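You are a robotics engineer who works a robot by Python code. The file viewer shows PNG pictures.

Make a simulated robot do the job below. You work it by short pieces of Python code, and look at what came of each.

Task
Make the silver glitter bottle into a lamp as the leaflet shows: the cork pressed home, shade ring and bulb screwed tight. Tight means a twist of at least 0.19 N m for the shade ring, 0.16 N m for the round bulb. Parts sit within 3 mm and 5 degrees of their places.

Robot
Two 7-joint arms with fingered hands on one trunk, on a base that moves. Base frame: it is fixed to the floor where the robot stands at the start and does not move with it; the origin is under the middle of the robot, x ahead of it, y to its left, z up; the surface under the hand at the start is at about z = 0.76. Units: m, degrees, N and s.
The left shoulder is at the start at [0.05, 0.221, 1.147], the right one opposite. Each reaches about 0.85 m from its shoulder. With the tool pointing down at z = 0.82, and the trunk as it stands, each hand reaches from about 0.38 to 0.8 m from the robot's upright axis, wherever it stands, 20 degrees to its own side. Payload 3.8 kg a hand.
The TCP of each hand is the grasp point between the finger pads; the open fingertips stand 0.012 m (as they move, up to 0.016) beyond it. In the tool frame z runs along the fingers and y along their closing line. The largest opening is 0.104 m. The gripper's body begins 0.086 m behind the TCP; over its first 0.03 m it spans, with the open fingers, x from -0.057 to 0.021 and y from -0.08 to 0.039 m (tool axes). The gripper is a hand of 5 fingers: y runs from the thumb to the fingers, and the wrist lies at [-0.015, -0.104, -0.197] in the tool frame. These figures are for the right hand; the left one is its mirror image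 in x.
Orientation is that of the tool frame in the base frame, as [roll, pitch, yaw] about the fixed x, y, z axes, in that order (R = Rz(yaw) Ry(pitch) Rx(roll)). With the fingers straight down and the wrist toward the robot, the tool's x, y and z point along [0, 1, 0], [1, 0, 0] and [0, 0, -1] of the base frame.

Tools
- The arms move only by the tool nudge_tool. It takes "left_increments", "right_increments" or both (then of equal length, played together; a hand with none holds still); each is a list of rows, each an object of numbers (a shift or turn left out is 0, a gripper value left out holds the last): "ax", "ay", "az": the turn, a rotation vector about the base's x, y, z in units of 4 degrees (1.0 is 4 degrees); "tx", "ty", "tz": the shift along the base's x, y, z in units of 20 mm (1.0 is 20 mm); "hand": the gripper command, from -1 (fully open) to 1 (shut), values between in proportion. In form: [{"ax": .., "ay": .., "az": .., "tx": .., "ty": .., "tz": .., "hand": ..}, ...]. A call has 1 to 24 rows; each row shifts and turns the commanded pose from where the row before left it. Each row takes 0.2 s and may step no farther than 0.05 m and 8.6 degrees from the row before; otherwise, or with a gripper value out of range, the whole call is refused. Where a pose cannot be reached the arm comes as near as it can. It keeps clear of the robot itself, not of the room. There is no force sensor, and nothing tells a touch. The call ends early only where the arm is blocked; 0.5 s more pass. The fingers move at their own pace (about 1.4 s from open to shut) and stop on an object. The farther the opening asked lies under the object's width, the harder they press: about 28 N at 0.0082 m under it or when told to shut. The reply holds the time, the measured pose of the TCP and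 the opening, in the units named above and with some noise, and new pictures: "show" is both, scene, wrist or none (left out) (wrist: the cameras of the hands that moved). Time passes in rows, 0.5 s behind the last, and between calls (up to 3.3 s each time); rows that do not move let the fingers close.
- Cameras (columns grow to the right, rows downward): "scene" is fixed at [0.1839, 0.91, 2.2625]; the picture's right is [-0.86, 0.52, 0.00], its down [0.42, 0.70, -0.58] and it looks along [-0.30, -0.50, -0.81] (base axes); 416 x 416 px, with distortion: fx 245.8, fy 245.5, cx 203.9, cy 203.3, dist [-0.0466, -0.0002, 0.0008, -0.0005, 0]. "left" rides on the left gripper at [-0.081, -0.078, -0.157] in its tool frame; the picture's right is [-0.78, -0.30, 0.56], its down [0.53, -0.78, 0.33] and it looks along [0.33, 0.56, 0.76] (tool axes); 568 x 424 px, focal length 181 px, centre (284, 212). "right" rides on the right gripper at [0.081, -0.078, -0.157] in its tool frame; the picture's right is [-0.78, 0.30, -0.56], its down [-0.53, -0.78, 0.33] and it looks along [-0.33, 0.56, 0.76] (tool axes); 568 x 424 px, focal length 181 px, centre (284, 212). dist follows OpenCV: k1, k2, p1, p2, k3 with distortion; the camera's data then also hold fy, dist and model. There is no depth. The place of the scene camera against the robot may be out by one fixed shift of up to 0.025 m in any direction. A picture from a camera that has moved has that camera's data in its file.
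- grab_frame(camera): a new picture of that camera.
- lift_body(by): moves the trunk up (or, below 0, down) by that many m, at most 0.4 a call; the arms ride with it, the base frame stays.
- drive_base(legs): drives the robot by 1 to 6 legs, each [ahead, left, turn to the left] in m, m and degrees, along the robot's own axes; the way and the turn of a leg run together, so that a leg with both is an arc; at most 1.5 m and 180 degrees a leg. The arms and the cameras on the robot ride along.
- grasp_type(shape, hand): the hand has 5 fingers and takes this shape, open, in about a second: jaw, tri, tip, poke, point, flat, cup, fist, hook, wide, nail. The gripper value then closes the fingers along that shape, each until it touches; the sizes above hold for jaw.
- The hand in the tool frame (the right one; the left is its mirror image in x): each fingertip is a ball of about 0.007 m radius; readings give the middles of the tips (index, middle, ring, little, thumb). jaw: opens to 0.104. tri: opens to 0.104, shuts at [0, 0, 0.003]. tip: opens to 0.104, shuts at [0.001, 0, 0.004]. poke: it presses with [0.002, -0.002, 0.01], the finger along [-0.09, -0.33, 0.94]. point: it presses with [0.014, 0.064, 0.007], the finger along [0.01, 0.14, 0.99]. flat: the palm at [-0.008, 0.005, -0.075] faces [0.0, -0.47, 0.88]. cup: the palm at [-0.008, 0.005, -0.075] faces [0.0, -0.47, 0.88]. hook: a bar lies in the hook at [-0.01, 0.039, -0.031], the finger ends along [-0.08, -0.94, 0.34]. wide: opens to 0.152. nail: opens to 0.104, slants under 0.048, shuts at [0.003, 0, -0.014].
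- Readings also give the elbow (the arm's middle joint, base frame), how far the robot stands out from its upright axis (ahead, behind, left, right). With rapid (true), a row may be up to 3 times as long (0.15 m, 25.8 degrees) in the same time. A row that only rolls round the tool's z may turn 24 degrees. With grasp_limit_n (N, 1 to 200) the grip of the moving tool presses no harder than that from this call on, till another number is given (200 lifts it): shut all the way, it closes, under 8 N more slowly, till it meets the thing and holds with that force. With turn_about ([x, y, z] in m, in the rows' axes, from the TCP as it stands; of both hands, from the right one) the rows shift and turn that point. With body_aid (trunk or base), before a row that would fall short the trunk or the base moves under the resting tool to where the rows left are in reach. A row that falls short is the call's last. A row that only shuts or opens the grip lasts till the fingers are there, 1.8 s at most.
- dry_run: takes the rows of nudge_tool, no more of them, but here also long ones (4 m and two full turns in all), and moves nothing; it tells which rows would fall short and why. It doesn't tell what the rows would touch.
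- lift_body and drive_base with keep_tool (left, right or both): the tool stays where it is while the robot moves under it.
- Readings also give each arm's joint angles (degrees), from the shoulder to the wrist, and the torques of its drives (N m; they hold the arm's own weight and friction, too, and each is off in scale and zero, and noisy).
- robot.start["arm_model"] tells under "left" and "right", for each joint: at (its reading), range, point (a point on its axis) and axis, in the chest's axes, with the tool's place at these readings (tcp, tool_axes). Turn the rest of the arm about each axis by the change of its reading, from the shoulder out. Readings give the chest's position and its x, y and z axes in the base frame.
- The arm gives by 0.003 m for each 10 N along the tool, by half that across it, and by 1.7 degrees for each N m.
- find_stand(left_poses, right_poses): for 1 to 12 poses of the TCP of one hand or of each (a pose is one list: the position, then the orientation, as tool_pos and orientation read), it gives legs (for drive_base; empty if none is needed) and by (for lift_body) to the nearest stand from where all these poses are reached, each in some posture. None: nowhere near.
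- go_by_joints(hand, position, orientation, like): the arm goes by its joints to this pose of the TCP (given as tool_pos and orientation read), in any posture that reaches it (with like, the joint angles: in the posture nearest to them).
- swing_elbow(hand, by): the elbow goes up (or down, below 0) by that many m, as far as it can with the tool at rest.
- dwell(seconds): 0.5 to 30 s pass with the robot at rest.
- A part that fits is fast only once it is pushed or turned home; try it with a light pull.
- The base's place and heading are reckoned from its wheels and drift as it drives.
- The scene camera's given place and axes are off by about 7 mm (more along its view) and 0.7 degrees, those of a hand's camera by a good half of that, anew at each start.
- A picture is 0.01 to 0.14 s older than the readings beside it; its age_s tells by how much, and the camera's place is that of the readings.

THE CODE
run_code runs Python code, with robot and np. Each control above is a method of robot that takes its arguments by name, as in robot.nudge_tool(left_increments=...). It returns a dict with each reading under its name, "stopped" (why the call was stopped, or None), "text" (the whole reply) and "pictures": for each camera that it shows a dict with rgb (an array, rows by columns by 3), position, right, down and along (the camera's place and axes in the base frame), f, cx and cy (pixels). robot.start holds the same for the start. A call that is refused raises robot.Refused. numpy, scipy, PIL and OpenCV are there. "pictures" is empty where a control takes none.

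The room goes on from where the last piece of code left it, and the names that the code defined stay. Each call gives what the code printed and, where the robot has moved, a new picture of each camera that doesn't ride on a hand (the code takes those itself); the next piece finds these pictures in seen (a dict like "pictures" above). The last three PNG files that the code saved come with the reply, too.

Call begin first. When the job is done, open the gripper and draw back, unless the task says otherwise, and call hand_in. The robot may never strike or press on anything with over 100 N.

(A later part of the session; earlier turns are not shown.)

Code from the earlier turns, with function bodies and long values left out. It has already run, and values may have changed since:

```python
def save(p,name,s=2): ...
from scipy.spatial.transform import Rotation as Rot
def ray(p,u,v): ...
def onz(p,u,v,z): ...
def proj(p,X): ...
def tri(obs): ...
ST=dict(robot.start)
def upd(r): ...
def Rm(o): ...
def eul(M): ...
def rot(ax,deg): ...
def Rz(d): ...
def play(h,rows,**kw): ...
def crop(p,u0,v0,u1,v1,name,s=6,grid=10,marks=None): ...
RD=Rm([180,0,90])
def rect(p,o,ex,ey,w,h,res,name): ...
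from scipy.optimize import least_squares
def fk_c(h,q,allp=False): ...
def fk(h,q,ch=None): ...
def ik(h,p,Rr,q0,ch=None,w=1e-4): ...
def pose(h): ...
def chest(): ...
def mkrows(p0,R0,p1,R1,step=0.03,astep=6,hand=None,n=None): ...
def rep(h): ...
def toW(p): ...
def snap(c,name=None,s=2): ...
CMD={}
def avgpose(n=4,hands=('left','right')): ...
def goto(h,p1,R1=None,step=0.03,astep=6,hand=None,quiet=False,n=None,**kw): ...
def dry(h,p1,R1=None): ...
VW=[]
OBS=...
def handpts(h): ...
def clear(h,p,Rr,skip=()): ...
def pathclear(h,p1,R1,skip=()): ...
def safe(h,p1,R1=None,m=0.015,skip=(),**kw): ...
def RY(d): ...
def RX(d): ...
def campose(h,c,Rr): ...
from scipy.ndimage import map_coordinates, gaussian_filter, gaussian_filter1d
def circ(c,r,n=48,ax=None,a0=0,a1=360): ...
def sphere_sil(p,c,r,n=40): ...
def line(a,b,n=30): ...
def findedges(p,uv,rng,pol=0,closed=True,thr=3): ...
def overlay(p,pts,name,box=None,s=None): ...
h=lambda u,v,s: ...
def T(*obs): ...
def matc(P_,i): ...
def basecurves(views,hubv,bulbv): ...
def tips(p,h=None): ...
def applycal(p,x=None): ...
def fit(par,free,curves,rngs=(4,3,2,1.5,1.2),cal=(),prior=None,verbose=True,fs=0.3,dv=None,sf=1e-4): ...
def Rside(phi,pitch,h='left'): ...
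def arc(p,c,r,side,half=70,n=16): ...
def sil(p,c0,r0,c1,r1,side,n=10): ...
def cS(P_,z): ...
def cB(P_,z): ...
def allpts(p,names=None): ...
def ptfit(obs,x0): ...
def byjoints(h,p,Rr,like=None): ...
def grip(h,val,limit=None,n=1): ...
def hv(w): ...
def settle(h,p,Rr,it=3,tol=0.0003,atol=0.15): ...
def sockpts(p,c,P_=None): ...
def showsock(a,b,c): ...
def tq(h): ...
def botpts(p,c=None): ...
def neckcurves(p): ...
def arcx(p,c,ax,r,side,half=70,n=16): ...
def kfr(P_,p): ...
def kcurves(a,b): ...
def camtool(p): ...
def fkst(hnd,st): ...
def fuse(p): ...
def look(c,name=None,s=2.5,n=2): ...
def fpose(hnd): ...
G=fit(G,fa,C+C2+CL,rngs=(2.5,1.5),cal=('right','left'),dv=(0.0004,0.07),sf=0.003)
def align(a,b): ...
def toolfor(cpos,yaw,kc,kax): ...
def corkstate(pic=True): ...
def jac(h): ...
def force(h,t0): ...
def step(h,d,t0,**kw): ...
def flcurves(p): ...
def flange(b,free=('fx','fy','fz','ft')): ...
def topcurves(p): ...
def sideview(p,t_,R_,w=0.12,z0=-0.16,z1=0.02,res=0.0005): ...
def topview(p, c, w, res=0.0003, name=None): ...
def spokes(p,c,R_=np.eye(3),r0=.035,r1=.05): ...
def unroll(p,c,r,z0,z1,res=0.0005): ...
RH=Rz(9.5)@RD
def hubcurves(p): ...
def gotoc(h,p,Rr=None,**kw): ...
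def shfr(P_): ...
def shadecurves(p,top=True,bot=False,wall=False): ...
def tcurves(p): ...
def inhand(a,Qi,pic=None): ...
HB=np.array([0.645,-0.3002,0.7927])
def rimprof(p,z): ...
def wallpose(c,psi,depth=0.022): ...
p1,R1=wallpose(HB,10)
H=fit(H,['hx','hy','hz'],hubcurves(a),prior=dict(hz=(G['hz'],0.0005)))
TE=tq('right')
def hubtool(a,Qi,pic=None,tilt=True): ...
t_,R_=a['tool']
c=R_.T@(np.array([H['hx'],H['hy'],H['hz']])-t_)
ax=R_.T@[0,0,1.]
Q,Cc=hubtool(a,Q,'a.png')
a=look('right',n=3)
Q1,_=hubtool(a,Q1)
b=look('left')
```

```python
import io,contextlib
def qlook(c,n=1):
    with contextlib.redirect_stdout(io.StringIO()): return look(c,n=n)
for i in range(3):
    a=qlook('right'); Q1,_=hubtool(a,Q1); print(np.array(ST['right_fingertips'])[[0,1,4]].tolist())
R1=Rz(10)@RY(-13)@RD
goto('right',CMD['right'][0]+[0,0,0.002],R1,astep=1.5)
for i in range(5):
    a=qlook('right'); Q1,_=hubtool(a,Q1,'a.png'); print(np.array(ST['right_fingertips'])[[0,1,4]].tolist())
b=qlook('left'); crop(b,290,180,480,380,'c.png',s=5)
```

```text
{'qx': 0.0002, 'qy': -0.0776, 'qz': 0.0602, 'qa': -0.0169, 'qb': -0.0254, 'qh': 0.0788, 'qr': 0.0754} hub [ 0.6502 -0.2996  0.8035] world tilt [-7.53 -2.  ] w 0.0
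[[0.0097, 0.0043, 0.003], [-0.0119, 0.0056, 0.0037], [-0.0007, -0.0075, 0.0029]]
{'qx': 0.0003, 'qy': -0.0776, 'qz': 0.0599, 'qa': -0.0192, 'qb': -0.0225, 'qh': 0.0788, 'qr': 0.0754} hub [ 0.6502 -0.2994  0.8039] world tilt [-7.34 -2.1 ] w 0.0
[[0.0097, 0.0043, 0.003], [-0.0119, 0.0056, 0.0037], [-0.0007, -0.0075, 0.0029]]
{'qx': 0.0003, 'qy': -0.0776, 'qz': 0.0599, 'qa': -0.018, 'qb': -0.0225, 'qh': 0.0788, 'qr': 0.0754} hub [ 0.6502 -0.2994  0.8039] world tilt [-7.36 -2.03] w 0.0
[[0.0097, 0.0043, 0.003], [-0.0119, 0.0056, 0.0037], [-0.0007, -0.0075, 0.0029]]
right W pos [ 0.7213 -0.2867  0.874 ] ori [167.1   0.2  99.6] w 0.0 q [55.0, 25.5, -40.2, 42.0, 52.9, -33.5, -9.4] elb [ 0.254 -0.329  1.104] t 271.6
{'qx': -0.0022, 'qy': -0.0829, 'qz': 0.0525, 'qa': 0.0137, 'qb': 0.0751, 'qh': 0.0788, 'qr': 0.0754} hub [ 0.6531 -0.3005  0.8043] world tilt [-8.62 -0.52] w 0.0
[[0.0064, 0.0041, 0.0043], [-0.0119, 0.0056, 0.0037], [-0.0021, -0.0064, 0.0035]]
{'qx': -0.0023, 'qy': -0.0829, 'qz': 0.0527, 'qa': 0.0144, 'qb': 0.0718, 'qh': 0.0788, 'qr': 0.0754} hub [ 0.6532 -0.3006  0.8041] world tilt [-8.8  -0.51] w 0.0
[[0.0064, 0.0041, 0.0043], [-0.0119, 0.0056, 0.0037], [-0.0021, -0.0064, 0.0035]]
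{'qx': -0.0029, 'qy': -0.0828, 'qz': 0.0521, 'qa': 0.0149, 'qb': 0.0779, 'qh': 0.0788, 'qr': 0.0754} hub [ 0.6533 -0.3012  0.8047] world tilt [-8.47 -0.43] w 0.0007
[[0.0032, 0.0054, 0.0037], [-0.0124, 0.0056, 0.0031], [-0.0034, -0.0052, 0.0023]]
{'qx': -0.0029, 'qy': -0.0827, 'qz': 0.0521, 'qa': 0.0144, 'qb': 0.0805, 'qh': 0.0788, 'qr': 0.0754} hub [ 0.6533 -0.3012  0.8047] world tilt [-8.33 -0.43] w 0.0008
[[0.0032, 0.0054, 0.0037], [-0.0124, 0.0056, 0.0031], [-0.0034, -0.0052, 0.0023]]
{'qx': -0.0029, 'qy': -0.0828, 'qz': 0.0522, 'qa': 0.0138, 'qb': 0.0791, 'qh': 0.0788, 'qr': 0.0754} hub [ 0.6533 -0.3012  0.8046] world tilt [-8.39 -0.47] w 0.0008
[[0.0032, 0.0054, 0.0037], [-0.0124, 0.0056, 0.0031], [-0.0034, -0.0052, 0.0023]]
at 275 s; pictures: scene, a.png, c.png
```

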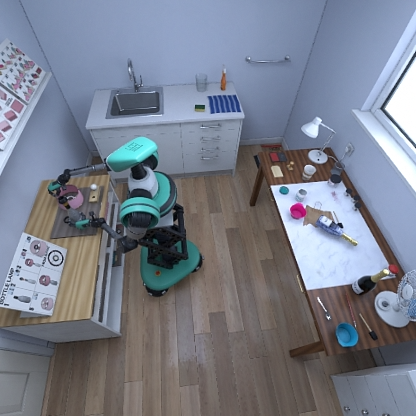

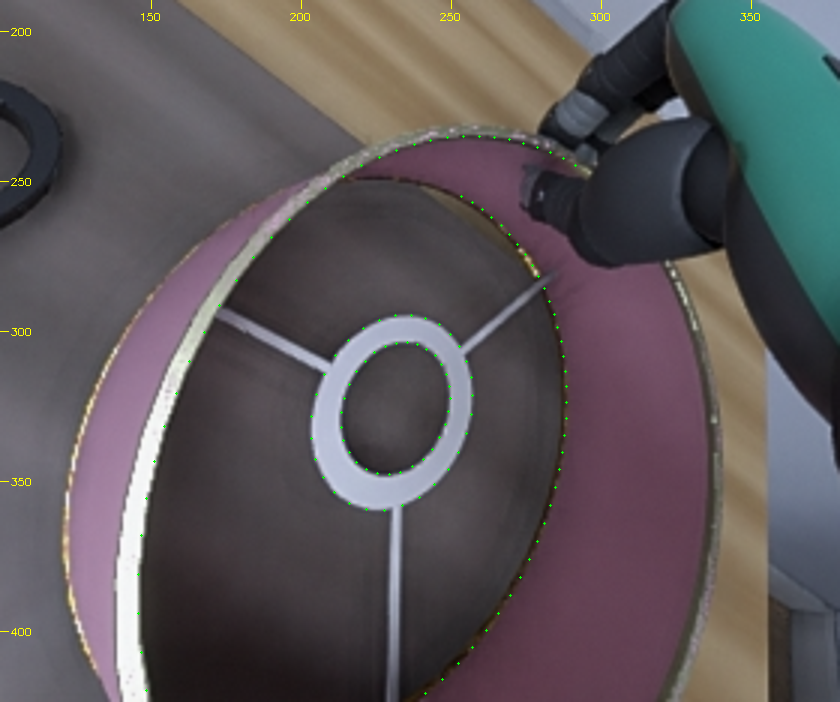

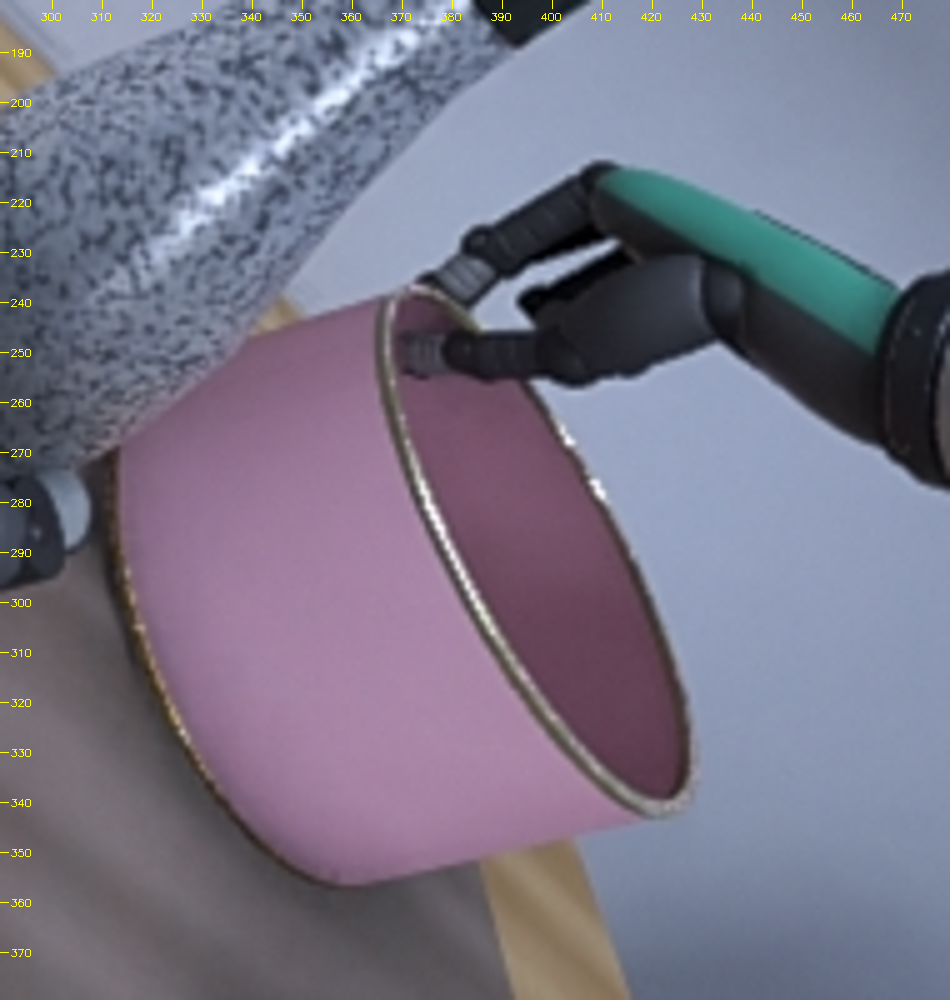

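```python
p0=CMD['right'][0].copy()
for ang,dx in ((-6,-0.008),(0,-0.02),(5,-0.03),(10,-0.035)):
    R1=Rz(10)@RY(ang)@RD; p1=p0+[dx,0.003,0.0]
    r=dry('right',p1,R1)
    if not r['text'].startswith('every'): break
    goto('right',p1,R1,astep=1.5,step=0.003)
    for i in range(2):
        a=qlook('right'); Q1,_=hubtool(a,Q1,'a.png'); print(np.array(ST['right_fingertips'])[[0,1,4]].tolist())
b=qlook('left'); crop(b,290,180,480,380,'c.png',s=5)
```

```text
every row is in reach
right W pos [ 0.7119 -0.2838  0.8751] ori [174.1  -0.1  99.7] w 0.0003 q [58.9, 23.5, -41.5, 37.7, 52.5, -40.9, -9.4] elb [ 0.27  -0.319  1.118] t 276.1
{'qx': -0.0024, 'qy': -0.0862, 'qz': 0.03, 'qa': -0.1336, 'qb': -0.0266, 'qh': 0.0788, 'qr': 0.0754} hub [ 0.6306 -0.3001  0.8356] world tilt [-6.06 -8.8 ] w 0.0003
[[0.0066, -0.002, 0.0005], [-0.0057, 0.009, 0.005], [-0.0097, -0.0028, 0.0008]]
{'qx': 0.0027, 'qy': -0.0936, 'qz': 0.0203, 'qa': -0.1602, 'qb': -0.0707, 'qh': 0.0788, 'qr': 0.0754} hub [ 0.6215 -0.2964  0.8445] world tilt [ -8.22 -10.65] w 0.0003
[[0.0031, -0.0005, 0.0009], [-0.0075, 0.0089, 0.0046], [-0.0112, -0.0039, 0.0011]]
every row is in reach
right W pos [ 0.6991 -0.2832  0.8742] ori [179.8  -0.   99.7] w 0.0003 q [61.4, 22.5, -42.5, 35.3, 52.1, -47.2, -8.9] elb [ 0.274 -0.31   1.125] t 278.6
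{'qx': -0.018, 'qy': -0.0816, 'qz': 0.0546, 'qa': -0.0652, 'qb': 0.0663, 'qh': 0.0788, 'qr': 0.0754} hub [ 0.6223 -0.3156  0.819 ] world tilt [ 4.2  -3.13] w 0.0003
[[0.0076, 0.0012, 0.0041], [-0.0096, 0.0069, 0.0051], [-0.0031, -0.0057, 0.0029]]
{'qx': -0.0179, 'qy': -0.0816, 'qz': 0.0543, 'qa': -0.0665, 'qb': 0.0653, 'qh': 0.0788, 'qr': 0.0754} hub [ 0.6223 -0.3154  0.8193] world tilt [ 4.16 -3.21] w 0.0003
[[0.0076, 0.0012, 0.0041], [-0.0096, 0.0069, 0.0051], [-0.0031, -0.0057, 0.0029]]
every row is in reach
right W pos [ 0.6911 -0.2834  0.8738] ori [-174.9    0.    99.7] w 0.0003 q [64.2, 20.5, -43.3, 30.9, 51.9, -51.9, -9.7] elb [ 0.284 -0.302  1.139] t 281.0
{'qx': -0.0026, 'qy': -0.0802, 'qz': 0.0598, 'qa': -0.0889, 'qb': -0.0059, 'qh': 0.0788, 'qr': 0.0754} hub [ 0.607  -0.3009  0.8213] world tilt [ 5.47 -4.2 ] w 0.0003
[[0.008, 0.003, 0.0024], [-0.008, 0.0044, 0.0038], [-0.0002, -0.0073, 0.0034]]
{'qx': -0.0018, 'qy': -0.0803, 'qz': 0.06, 'qa': -0.0844, 'qb': -0.0131, 'qh': 0.0788, 'qr': 0.0754} hub [ 0.6066 -0.3001  0.8207] world tilt [ 5.03 -4.01] w 0.0003
[[0.008, 0.003, 0.0024], [-0.008, 0.0044, 0.0038], [-0.0002, -0.0073, 0.0034]]
every row is in reach
right W pos [ 0.6837 -0.2837  0.8733] ori [-170.1    0.1   99.7] w 0.0003 q [71.4, 13.9, -43.2, 14.6, 52.8, -53.1, -16.1] elb [ 0.302 -0.269  1.167] t 283.0
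{'qx': -0.0108, 'qy': -0.0752, 'qz': 0.0516, 'qa': -0.0299, 'qb': -0.0357, 'qh': 0.0788, 'qr': 0.0754} hub [ 0.6041 -0.3097  0.8365] world tilt [8.07 0.03] w 0.0003
[[0.0056, 0.0032, 0.0032], [-0.0098, -0.0065, -0.0033], [0.0169, 0.0039, -0.0014]]
{'qx': -0.0142, 'qy': -0.0737, 'qz': 0.0357, 'qa': -0.1999, 'qb': -0.049, 'qh': 0.0788, 'qr': 0.0754} hub [ 0.6093 -0.3123  0.852 ] world tilt [ 8.75 -9.44] w 0.0003
[[0.0056, 0.0032, 0.0032], [-0.0103, -0.0082, -0.003], [0.017, 0.0031, -0.0011]]
at 285 s; pictures: scene, a.png, c.png
```

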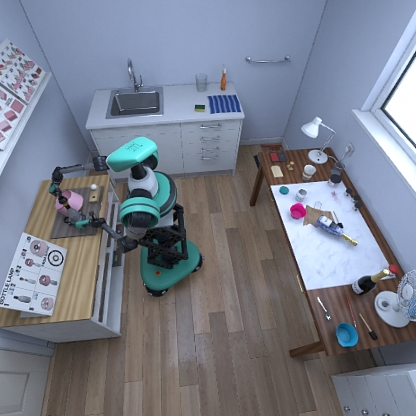

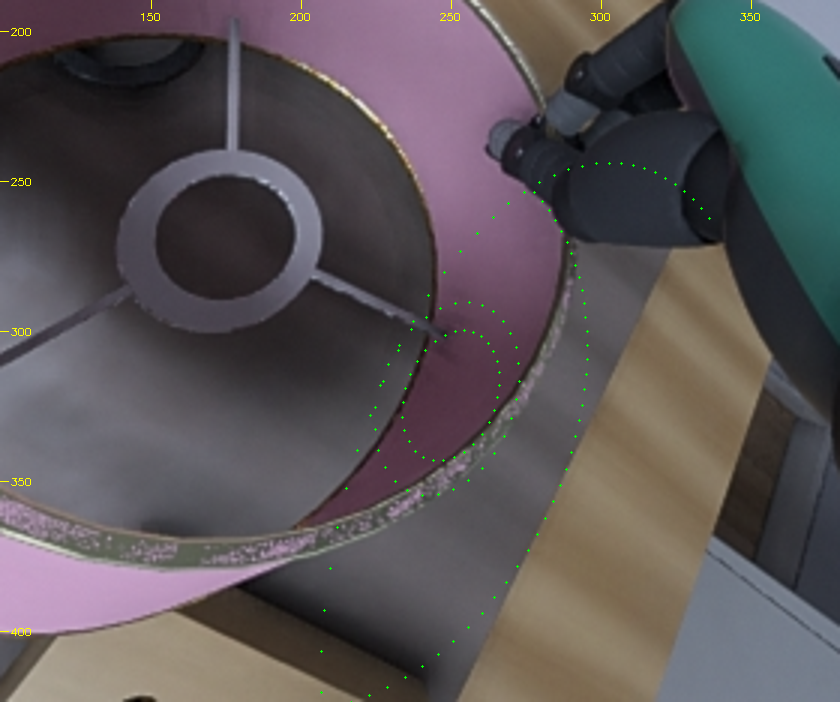

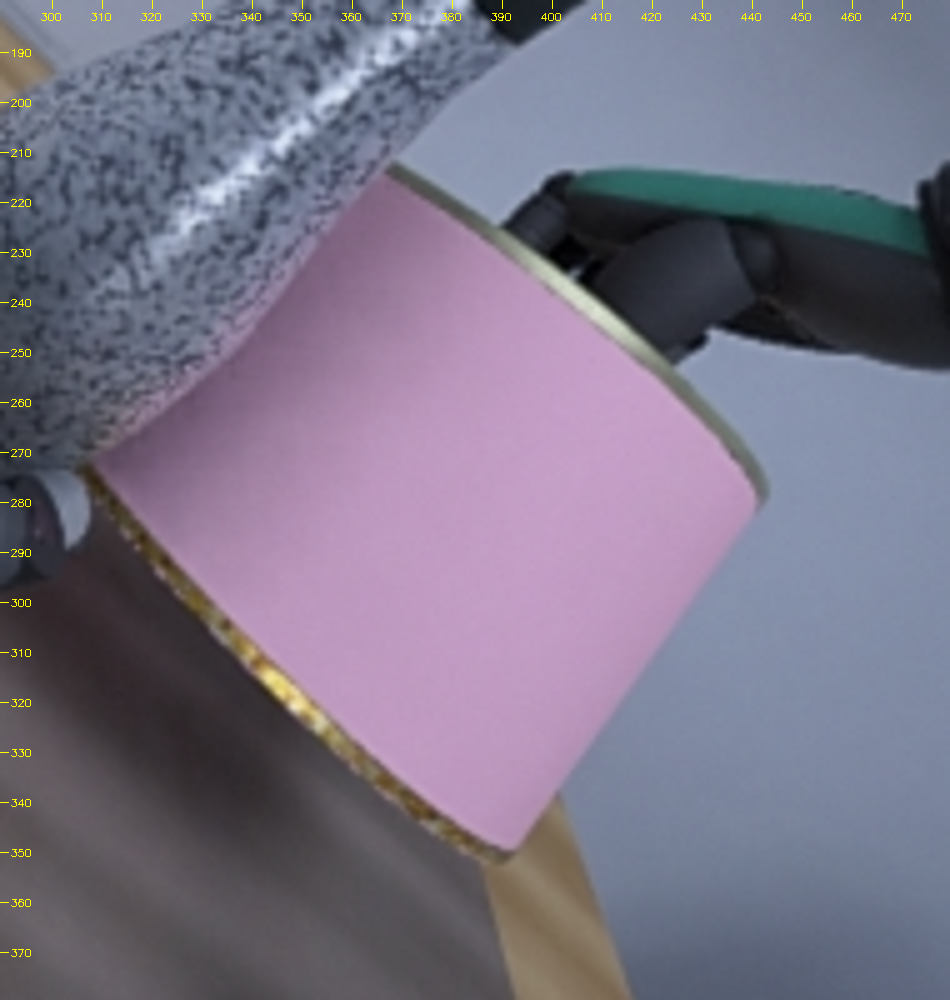

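```python
a=fuse(dict(snap('right',False),nom=None)) if False else a
save(a,'b.png',2)
def shadeptfit(obs,x0):
    # obs: (view,u,v,ring) ring in hubi,hubo,top,bot
    RG=dict(hubi=(0,.0199),hubo=(0,.0293),top=(.0778,.0768),bot=(-.0195,.0875))
    def f(x):
        ax=Rot.from_rotvec([x[3],x[4],0]).as_matrix()[:,2]; out=[]
        for p,u,v,k in obs:
            uv=proj(p,circ(x[:3]+ax*RG[k][0],RG[k][1],1440,ax=x[3:5])); out.append(np.min(np.linalg.norm(uv-[u,v],axis=1)))
        return out
    s=least_squares(f,x0,x_scale=[1e-3]*3+[1e-2]*2,diff_step=1e-4,loss='soft_l1'); print(s.x,np.degrees(s.x[3:]),np.round(s.fun,1)); return s.x
ca=lambda x,y:(100+x/3-.5,190+y/3-.5); cb=lambda x,y:(290+x/5-.5,180+y/5-.5)
obs=[(a,*ca(x,y),'hubo') for x,y in [(117,250),(322,232),(230,150),(212,332)]]+[(a,*ca(x,y),'hubi') for x,y in [(155,245),(296,235),(228,175),(218,300)]]+[(a,*ca(x,y),'top') for x,y in [(30,525),(200,550),(400,505),(560,310),(500,40)]]+[(a,*ca(x,y),'bot') for x,y in [(40,52),(290,65),(435,260),(340,480)]]+[(b,*cb(x,y),'top') for x,y in [(400,170),(600,300),(762,490)]]+[(b,*cb(x,y),'bot') for x,y in [(95,480),(290,690),(495,858)]]
x=shadeptfit(obs,np.array([.615,-.23,.845,0,0.25]))
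ax=Rot.from_rotvec([x[3],x[4],0]).as_matrix()[:,2]
bot=circ(x[:3]-ax*.0213,.088,72,ax=x[3:5]); print('lowest',bot[np.argmin(bot[:,2])],'dist bottle',np.hypot(bot[:,0]-.56,bot[:,1]+.105).min()-.034,'dist ring',np.hypot(bot[:,0]-.65,bot[:,1]+.134).min()-.028, 'hub-ring',np.hypot(x[0]-.65,x[1]+.134))
overlay(a,[bot,circ(x[:3],.0293,36,ax=x[3:5]),circ(x[:3]+ax*.0778,.0768,72,ax=x[3:5])],'a.png',box=(0,80,400,424))
```

```text
[ 0.6097 -0.2194  0.8425 -0.0178  0.4623] [-1.0179 26.4888] [1.  0.2 0.1 0.6 0.1 0.6 0.1 0.2 1.5 1.6 0.4 0.3 1.7 0.2 0.8 0.7 1.8 0.1
 1.5 0.5 0.5 0.2 1. ]
lowest [ 0.679  -0.2201  0.7842] dist bottle 0.0004476742937086914 dist ring -0.013557064073643038 hub-ring 0.09438047106221276
at 285 s; pictures: b.png, a.png
```

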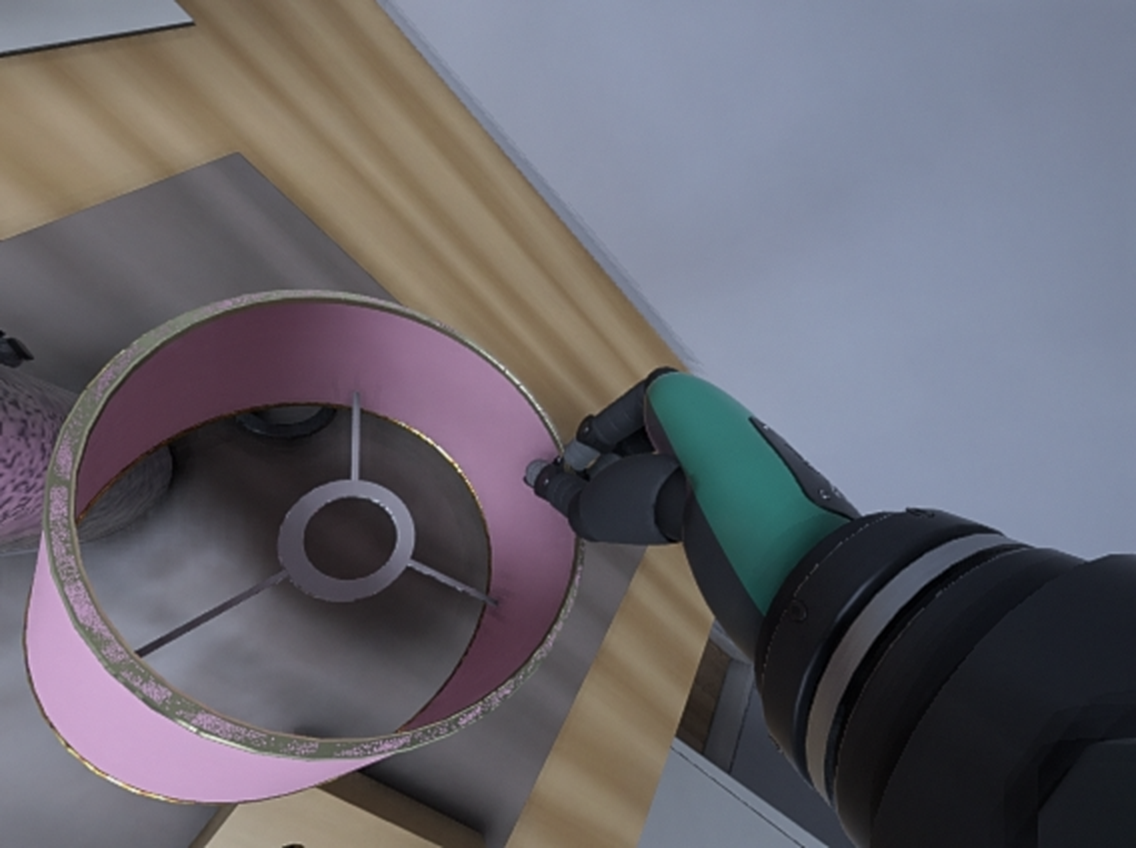

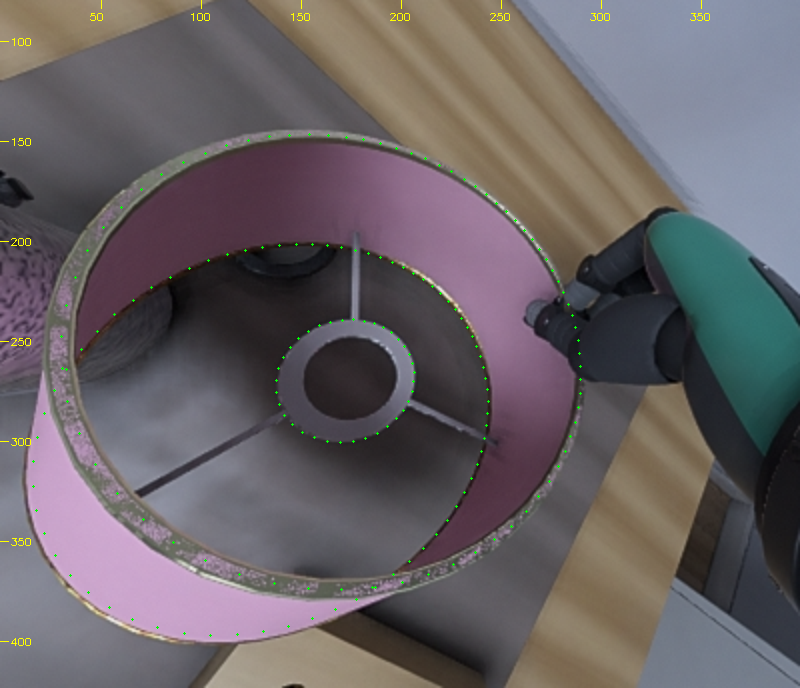

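```python
def shadetrack(a,b,x0,pic=None):
    Hh=dict(hx=x0[0],hy=x0[1],hz=x0[2],ha=x0[3],hb=x0[4])
    def f2(P_,p): c,ax=shfr(P_); return arcx(p,c-ax*.0195,ax,.0865,'far',70,40)
    def f3(P_,p): c,ax=shfr(P_); return arcx(p,c+ax*.0778,ax,.0752,'near',80,40)
    CC=hubcurves(a)
    Hh=fit(Hh,['hx','hy','hz'],CC,rngs=(9,6,4,2),verbose=0,prior=dict(hz=(x0[2],.004)))
    CC=CC+[('bot',a,f2,0,False)]
    Hh=fit(Hh,list(Hh),CC,rngs=(6,4,2,1.5),verbose=0)
    x=np.array([Hh[k] for k in('hx','hy','hz','ha','hb')]); print('hub',x[:3],'tilt',np.degrees(x[3:]).round(1))
    ax=Rot.from_rotvec([x[3],x[4],0]).as_matrix()[:,2]
    if pic: overlay(a,[circ(x[:3]-ax*.0213,.088,72,ax=x[3:5]),circ(x[:3],.0293,36,ax=x[3:5]),circ(x[:3]+ax*.0778,.0768,72,ax=x[3:5])],pic,box=(0,80,400,424))
    return x
def carry(x,old,new):
    D=new[1]@old[1].T; c=new[0]+D@(x[:3]-old[0]); ax=D@Rot.from_rotvec([x[3],x[4],0]).as_matrix()[:,2]
    return np.r_[c,Rot.from_matrix(align([0,0,1],ax)).as_rotvec()[:2]]
old=fpose('right')
goto('right',CMD['right'][0]+[0.0,-0.04,0.0],RY(-18)@CMD['right'][1],astep=2.5,step=0.006)
a=qlook('right'); b=qlook('left'); x=shadetrack(a,b,carry(x,old,a['tool']),'a.png'); print(np.array(ST['right_fingertips'])[[0,1,4]].tolist())
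crop(b,290,180,480,380,'c.png',s=4)
```

```text
right W pos [ 0.6839 -0.3252  0.8757] ori [172.2   3.2  99.3] w 0.0003 q [50.6, 33.3, -40.1, 53.5, 49.2, -41.2, -4.1] elb [ 0.227 -0.362  1.098] t 286.6
hub [ 0.6288 -0.251   0.8251] tilt [2.3 7.1]
[[0.0078, 0.0034, 0.0029], [-0.0103, -0.0082, -0.003], [0.017, 0.0031, -0.0019]]
at 288 s; pictures: scene, a.png, c.png
```

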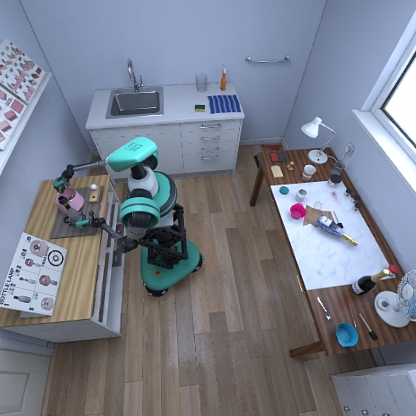

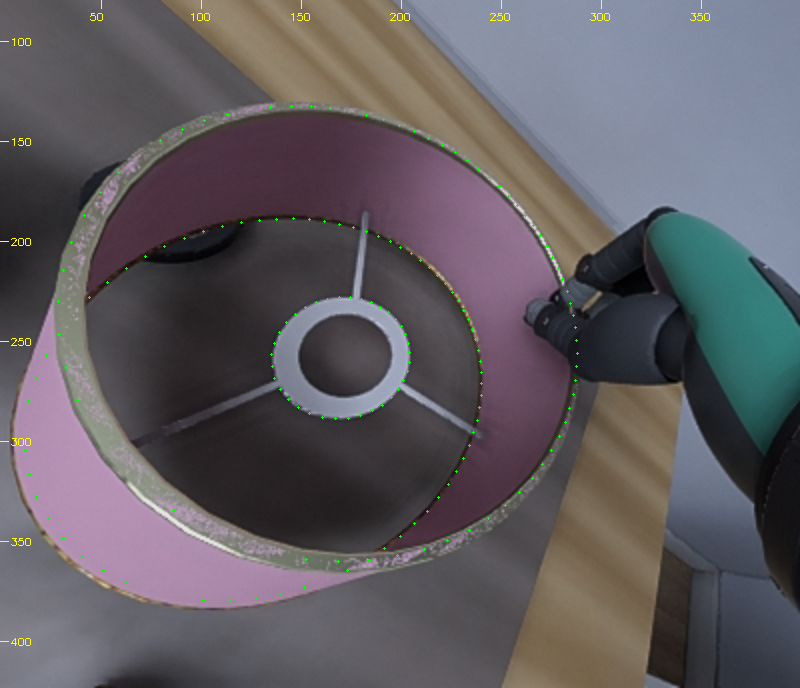

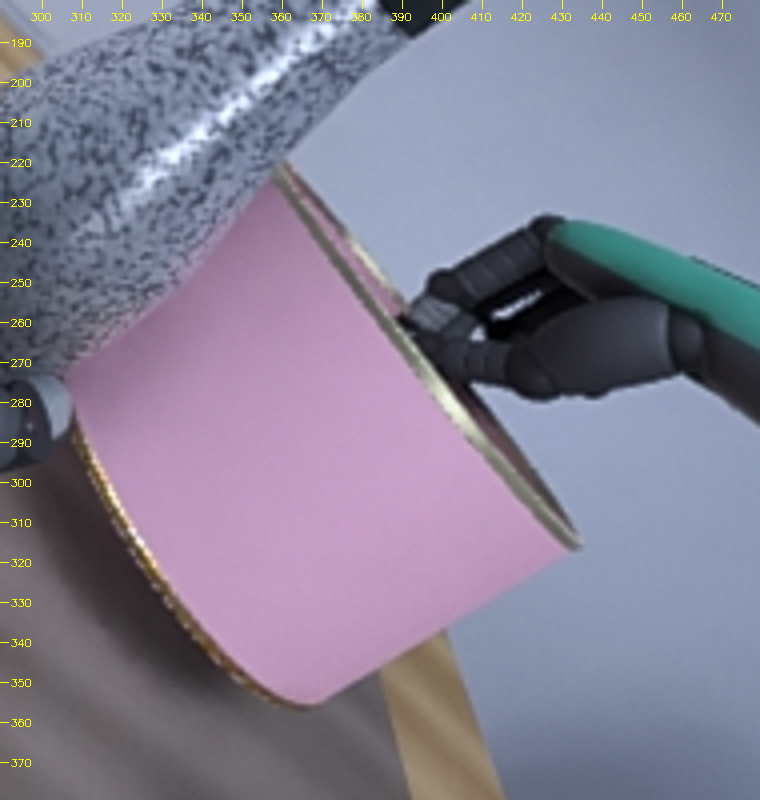

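```python
print([onz(VW[2],*h(u,v,2),0.8016) for u,v in [(207,594),(330,596),(382,392)]])
def shadeto(x,c,yaw=0,**kw):
    t_,R_=fpose('right'); ax=Rot.from_rotvec([x[3],x[4],0]).as_matrix()[:,2]
    D=Rz(yaw)@align(ax,[0,0,1]); pn=np.array(c)+D@(t_-x[:3])
    goto('right',CMD['right'][0]+pn-t_,D@CMD['right'][1],**kw); return carry(x,(t_,R_),fpose('right'))
x=shadeto(x,[0.628,-0.275,0.805],astep=2,step=0.006)
a=qlook('right'); x=shadetrack(a,b,x,'a.png'); print(np.array(ST['right_fingertips'])[[0,1,4]].tolist())
x=shadeto(x,[0.628,-0.275,0.793],astep=1,step=0.003)
a=qlook('right'); x=shadetrack(a,b,x,'b.png'); print(np.array(ST['right_fingertips'])[[0,1,4]].tolist())
```

```text
[array([ 0.4509, -0.4141,  0.8016]), array([ 0.5101, -0.415 ,  0.8016]), array([ 0.5095, -0.2663,  0.8016])]
right W pos [ 0.6767 -0.3466  0.863 ] ori [165.7   6.4  98.7] w 0.0003 q [44.0, 37.3, -38.7, 59.3, 45.6, -32.4, -1.8] elb [ 0.202 -0.384  1.084] t 289.0
hub [ 0.6281 -0.2745  0.804 ] tilt [0.  0.1]
[[0.0078, 0.0034, 0.0029], [-0.0103, -0.0082, -0.003], [0.017, 0.0031, -0.0019]]
right W pos [ 0.6766 -0.3468  0.8521] ori [165.8   6.4  98.7] w 0.0003 q [43.9, 36.4, -38.9, 57.1, 46.3, -30.9, -3.2] elb [ 0.206 -0.379  1.081] t 290.7
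hub [ 0.6355 -0.2753  0.7926] tilt [-0.8 -0.7]
[[0.0041, 0.0042, 0.0031], [-0.0103, -0.0082, -0.003], [0.015, 0.0052, -0.0015]]
at 291 s; pictures: scene, a.png, b.png
```

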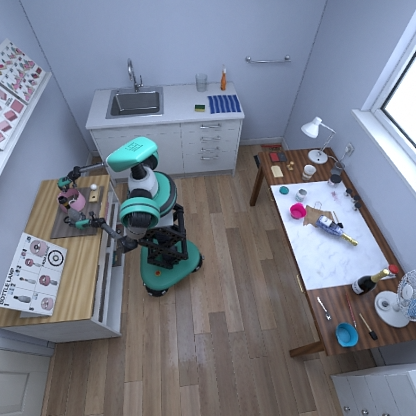

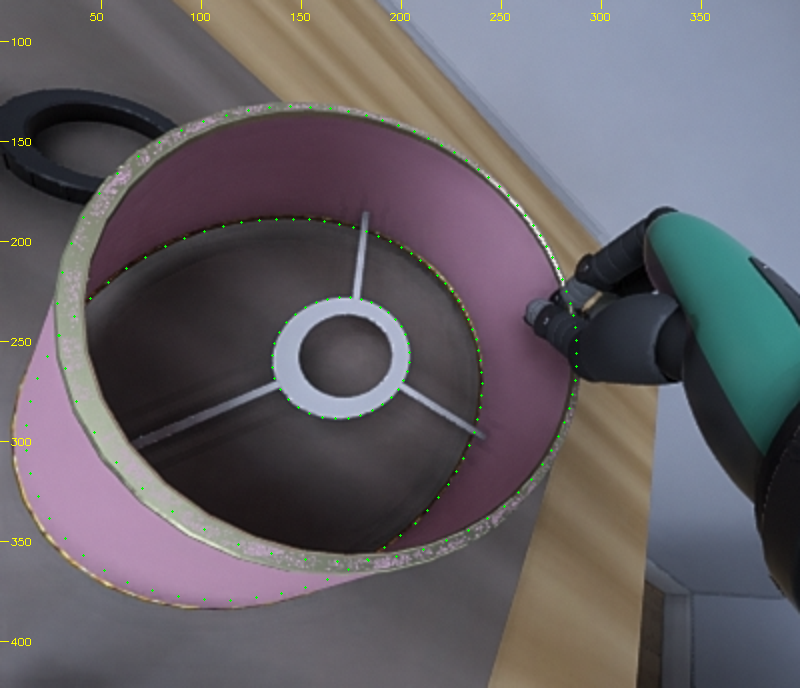

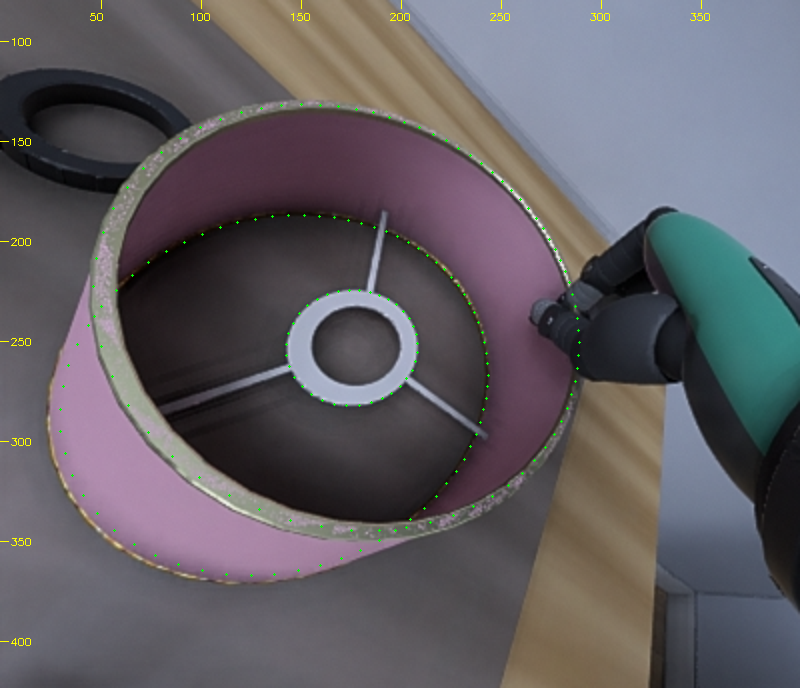

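```python
grip('right',1,limit=5,n=2)
grip('right',hv(0.03),n=2); grip('right',hv(0.05),n=2)
a=qlook('right'); x=shadetrack(a,b,x,'a.png')
goto('right',CMD['right'][0]+[0,0,0.06],step=0.008)
goto('right',[0.66,-0.30,0.93],RH)
a=qlook('right',2); H=fit(dict(hx=x[0],hy=x[1],hz=.7927,ha=0,hb=0),['hx','hy','hz'],hubcurves(a),rngs=(8,5,3,2),prior=dict(hz=(G['hz'],0.0005)))
print(spokes(a,[H['hx'],H['hy'],H['hz']-.001]))
def ringcurves(p):
    return [('rfar',p,lambda P_,p:arc(p,[P_['rx'],P_['ry'],P_['rz']],G['rro'],'far',80),0,False),('rnear',p,lambda P_,p:arc(p,[P_['rx'],P_['ry'],P_['rz']-.012],G['rro'],'near',80),0,False),('rin',p,lambda P_,p:arc(p,[P_['rx'],P_['ry'],P_['rz']],G['rri'],'near',70),0,False),('rin2',p,lambda P_,p:arc(p,[P_['rx'],P_['ry'],P_['rz']-.012],G['rri'],'far',60),0,False)]
RG_=fit(G,['rx','ry'],ringcurves(a))
overlay(a,[c_[2](H,a) for c_ in hubcurves(a)]+[c_[2](RG_,a) for c_ in ringcurves(a)],'b.png',box=(20,100,340,400))
```

```text
right w 0.0003 tips [[0.0068, 0.0034, 0.0028], [-0.0091, 0.0004, 0.0007], [-0.0253, -0.0051, -0.0659], [-0.0369, -0.006, -0.0707], [0.0161, 0.001, 0.0]]
right w 0.0312 tips [[0.0087, 0.0236, 0.004], [-0.0074, 0.0223, 0.0033], [-0.0245, -0.0074, -0.0557], [-0.0357, -0.0072, -0.0626], [0.0001, -0.0235, 0.0034]]
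right w 0.0506 tips [[0.0091, 0.0326, 0.004], [-0.0085, 0.0319, 0.0036], [-0.0256, -0.0071, -0.0553], [-0.0362, -0.008, -0.0624], [0.0, -0.0329, 0.0034]]
hub [ 0.6309 -0.2787  0.7969] tilt [-6.   5.5]
right W pos [ 0.6765 -0.3466  0.9131] ori [165.8   6.3  98.7] w 0.0506 q [45.1, 40.6, -36.9, 66.4, 45.1, -39.1, 0.9] elb [ 0.201 -0.393  1.096] t 297.5
right W pos [ 0.6595 -0.301   0.9312] ori [179.9   0.3  99.5] w 0.0506 q [53.5, 35.6, -38.9, 63.4, 49.2, -58.8, 2.5] elb [ 0.233 -0.375  1.113] t 298.6
all med 0.115 {'hx': 0.6247, 'hy': -0.2891, 'hz': 0.7927} {}
35.0
all med 0.14 {'rx': 0.6493, 'ry': -0.1349} {}
at 300 s; pictures: scene, a.png, b.png
```

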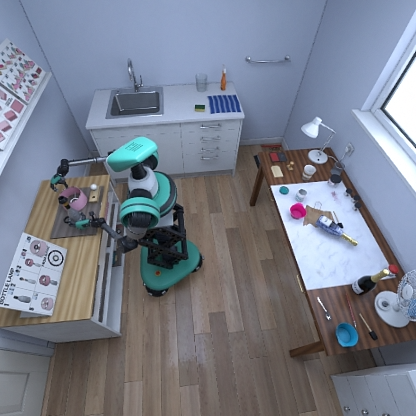

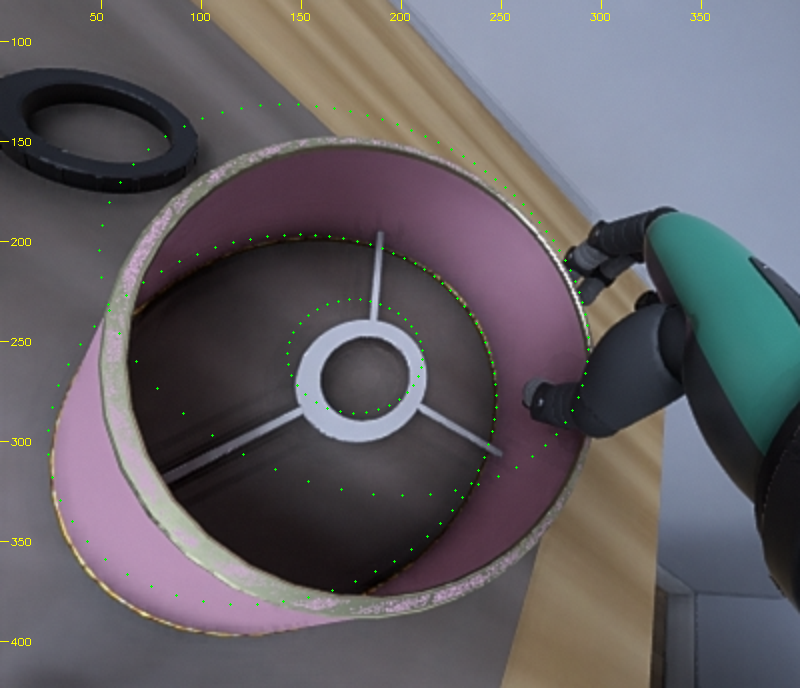

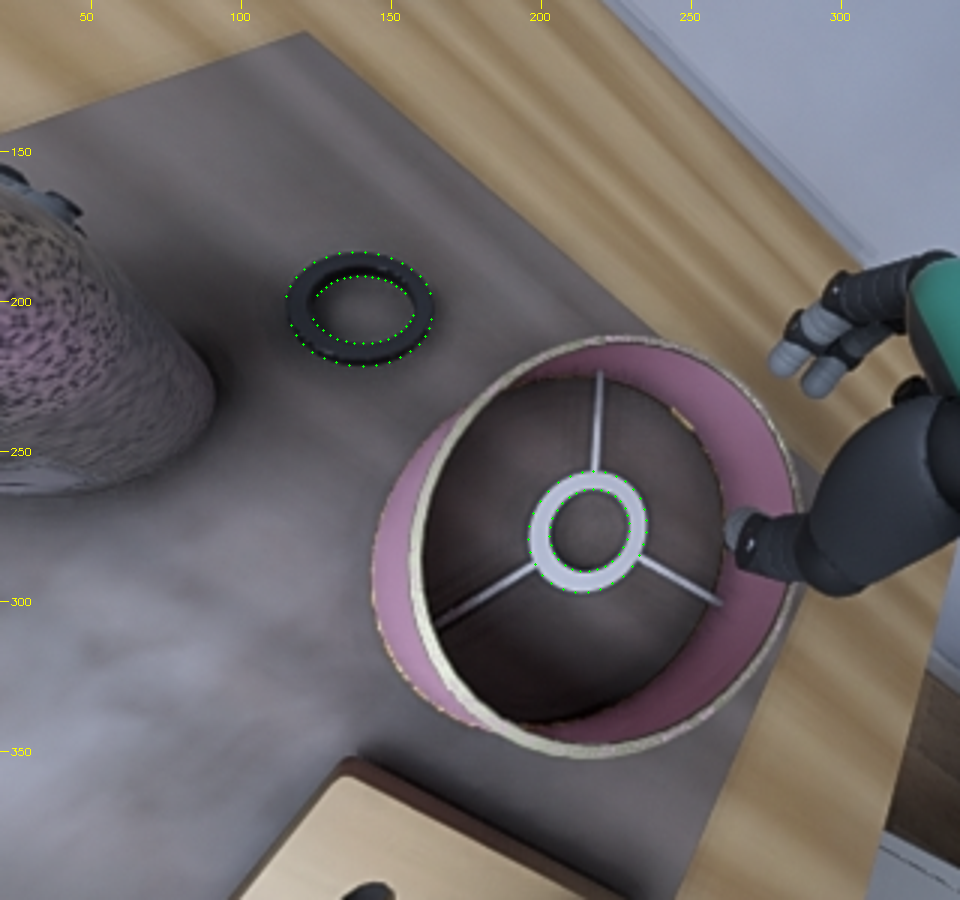

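```python
HB=np.array([0.6247,-0.2891,0.7927]); OBS['shade']=(HB[0],HB[1],0.088,0.873)
p1,R1=wallpose(HB,10,0.024)
grip('right',hv(0.036))
goto('right',p1-0.05*R1[:,2],R1)
gotoc('right',p1-0.015*R1[:,2],R1,step=0.008)
gotoc('right',p1,R1,step=0.005)
grip('right',hv(0.02))
grip('right',1,limit=5,n=4)
x=np.r_[HB,0,0]
a=qlook('right'); x=shadetrack(a,b,x)
grip('right',1,limit=10,n=3)
a=qlook('right'); x=shadetrack(a,b,x,'a.png')
def tipsr(): print('tips',np.array(ST['right_fingertips'])[[0,1,4]].tolist(),ST['right_width'])
old=fpose('right')
goto('right',CMD['right'][0]+[-0.008,0,0.012],Rz(10)@RY(0)@RD,step=0.002,astep=1)
x=carry(x,old,fpose('right')); x[2]=0.80; x[4]=0
for i in range(4):
    a=qlook('right'); x=shadetrack(a,b,x,'b.png'); tipsr()
```

```text
right w 0.0365 tips [[0.0091, 0.0251, 0.0041], [-0.0092, 0.025, 0.0037], [-0.0256, -0.0071, -0.0553], [-0.0362, -0.008, -0.0624], [0.0001, -0.0264, 0.0036]]
right W pos [ 0.6967 -0.2764  0.9018] ori [173.9   0.1  99.6] w 0.0373 q [54.6, 28.4, -39.4, 52.5, 46.9, -47.1, -0.6] elb [ 0.249 -0.341  1.109] t 301.8
right W pos [ 0.7004 -0.275   0.8651] ori [173.8   0.1  99.6] w 0.0374 q [54.6, 24.8, -39.4, 44.3, 48.0, -41.7, -5.0] elb [ 0.256 -0.327  1.103] t 303.1
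right W pos [ 0.702  -0.2759  0.8511] ori [173.8   0.1  99.6] w 0.0374 q [55.0, 23.1, -39.3, 40.1, 49.0, -39.3, -7.7] elb [ 0.256 -0.312  1.102] t 304.1
right w 0.0206 tips [[0.009, 0.0153, 0.0038], [-0.0088, 0.0158, 0.0036], [-0.0251, -0.0069, -0.0563], [-0.0368, -0.0087, -0.0634], [-0.0005, -0.0162, 0.0016]]
right w 0.0 tips [[0.009, 0.0052, 0.0043], [-0.0089, 0.0041, 0.0045], [-0.0242, -0.0066, -0.0626], [-0.0358, -0.0064, -0.0679], [0.0, -0.0091, 0.0035]]
hub [ 0.6232 -0.2895  0.7925] tilt [-0.9 -0.5]
right w 0.0 tips [[0.0092, 0.0057, 0.004], [-0.0079, 0.0046, 0.0039], [-0.025, -0.0047, -0.0649], [-0.0368, -0.0044, -0.0694], [-0.0003, -0.0084, 0.0028]]
hub [ 0.6236 -0.2898  0.7925] tilt [-0.8 -0.3]
right W pos [ 0.6935 -0.2759  0.863 ] ori [-179.9    0.3   99.9] w 0.0 q [58.9, 22.0, -40.3, 37.5, 48.8, -47.2, -7.7] elb [ 0.268 -0.314  1.12 ] t 311.5
hub [ 0.6193 -0.2914  0.7991] tilt [-0.4 -3.6]
tips [[0.009, 0.004, 0.0043], [-0.0079, 0.0046, 0.0039], [0.0003, -0.0093, 0.0032]] 0.0
hub [ 0.6191 -0.292   0.7984] tilt [-2.  -3.9]
tips [[0.009, 0.004, 0.0043], [-0.0089, 0.0045, 0.0026], [0.0003, -0.0093, 0.0032]] 0.0
hub [ 0.619  -0.2919  0.7987] tilt [-1.7 -4.1]
tips [[0.009, 0.004, 0.0043], [-0.0089, 0.0045, 0.0026], [0.0003, -0.0093, 0.0032]] 0.0
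hub [ 0.6191 -0.292   0.7986] tilt [-1.7 -3.9]
tips [[0.009, 0.004, 0.0043], [-0.0089, 0.0045, 0.0026], [0.0003, -0.0093, 0.0032]] 0.0
at 314 s; pictures: scene, a.png, b.png
```

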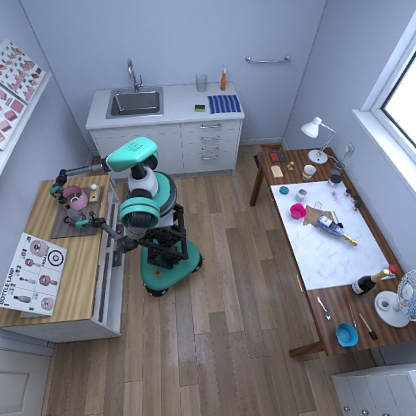

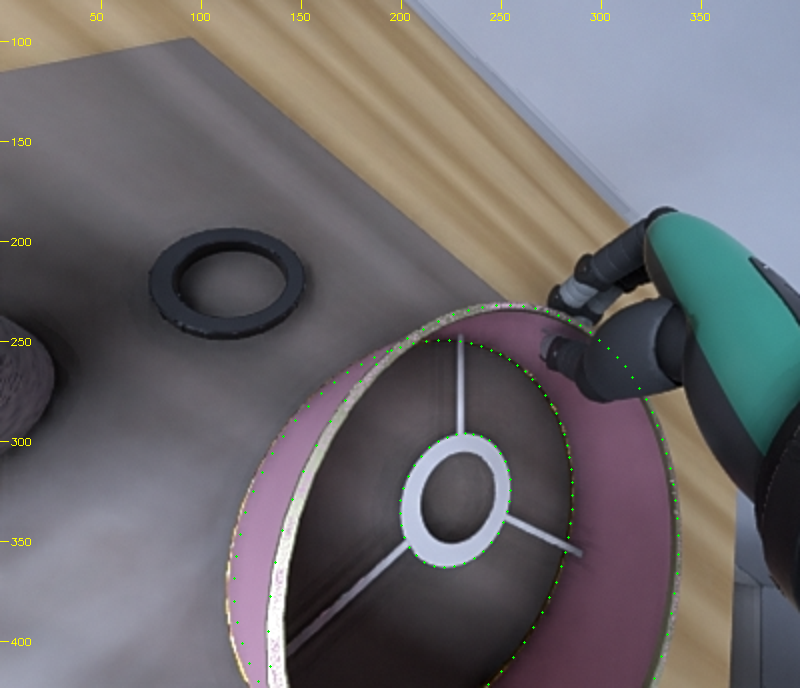

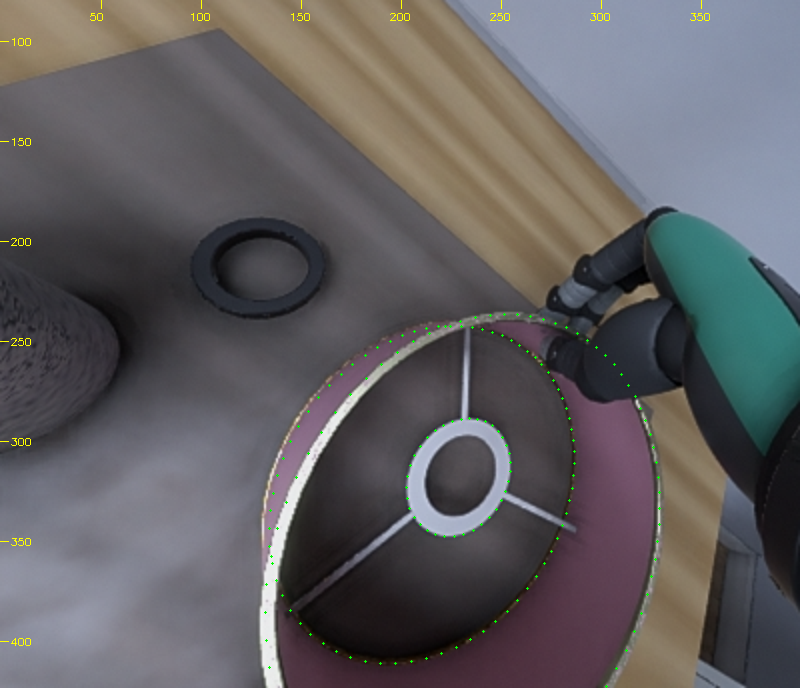

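```python
def mv(x,d,Rn,keep=0.5,**kw):
    old=fpose('right'); goto('right',CMD['right'][0]+d,Rn,**kw); new=fpose('right')
    x1=carry(x,old,new); x2=np.r_[x[:3]+new[0]-old[0],x[3:]]; return keep*x1+(1-keep)*x2
def low(x):
    ax=Rot.from_rotvec([x[3],x[4],0]).as_matrix()[:,2]; return round(circ(x[:3]-ax*.0213,.088,72,ax=x[3:5])[:,2].min()-G['mz'],4)
for ang,d in ((5,[-0.006,0,0.003]),(9,[-0.004,0,0.004])):
    Rn=Rz(10)@RY(ang)@RD
    if not dry('right',CMD['right'][0]+d,Rn)['text'].startswith('every'): break
    x=mv(x,np.array(d),Rn,step=0.002,astep=1)
    for i in range(3):
        a=qlook('right'); x=shadetrack(a,b,x,'b.png'); tipsr(); print('low',low(x))
b=qlook('left'); crop(b,290,180,480,380,'c.png',s=4)
```

```text
every row is in reach
right W pos [ 0.6885 -0.2755  0.8665] ori [-175.     0.   100.1] w 0.0 q [62.8, 19.4, -40.9, 31.5, 49.1, -51.7, -9.4] elb [ 0.281 -0.298  1.127] t 315.0
hub [ 0.6108 -0.2914  0.8054] tilt [-0.7 -2.5]
tips [[0.009, 0.004, 0.0043], [-0.0089, 0.0045, 0.0026], [0.0006, -0.0086, 0.0029]] 0.0
low 0.0087
hub [ 0.6114 -0.2935  0.8057] tilt [-0.5 -3.1]
tips [[0.009, 0.004, 0.0043], [-0.0089, 0.0045, 0.0026], [-0.0002, -0.0085, 0.0031]] 0.0
low 0.0082
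hub [ 0.6114 -0.2932  0.8051] tilt [-1.4 -3.5]
tips [[0.009, 0.004, 0.0043], [-0.0089, 0.0045, 0.0026], [0.0015, -0.0078, 0.0027]] 0.0
low 0.0068
every row is in reach
right W pos [ 0.684  -0.2752  0.8691] ori [-171.     0.    99.9] w 0.0 q [67.7, 15.6, -41.1, 22.0, 49.6, -53.9, -12.8] elb [ 0.292 -0.278  1.149] t 317.7
hub [ 0.604  -0.2945  0.8143] tilt [0.1 1.3]
tips [[0.009, 0.004, 0.0043], [-0.0077, 0.0038, 0.0028], [0.0006, -0.009, 0.0031]] 0.0
low 0.0197
hub [ 0.6045 -0.2948  0.8138] tilt [-0.   1.4]
tips [[0.009, 0.004, 0.0043], [-0.0077, 0.0038, 0.0028], [0.0006, -0.009, 0.0031]] 0.0
low 0.0189
hub [ 0.6045 -0.2945  0.8144] tilt [0.2 1.6]
tips [[0.009, 0.004, 0.0043], [-0.0077, 0.0038, 0.0028], [0.0006, -0.009, 0.0031]] 0.0
low 0.0193
at 320 s; pictures: scene, b.png, c.png
```

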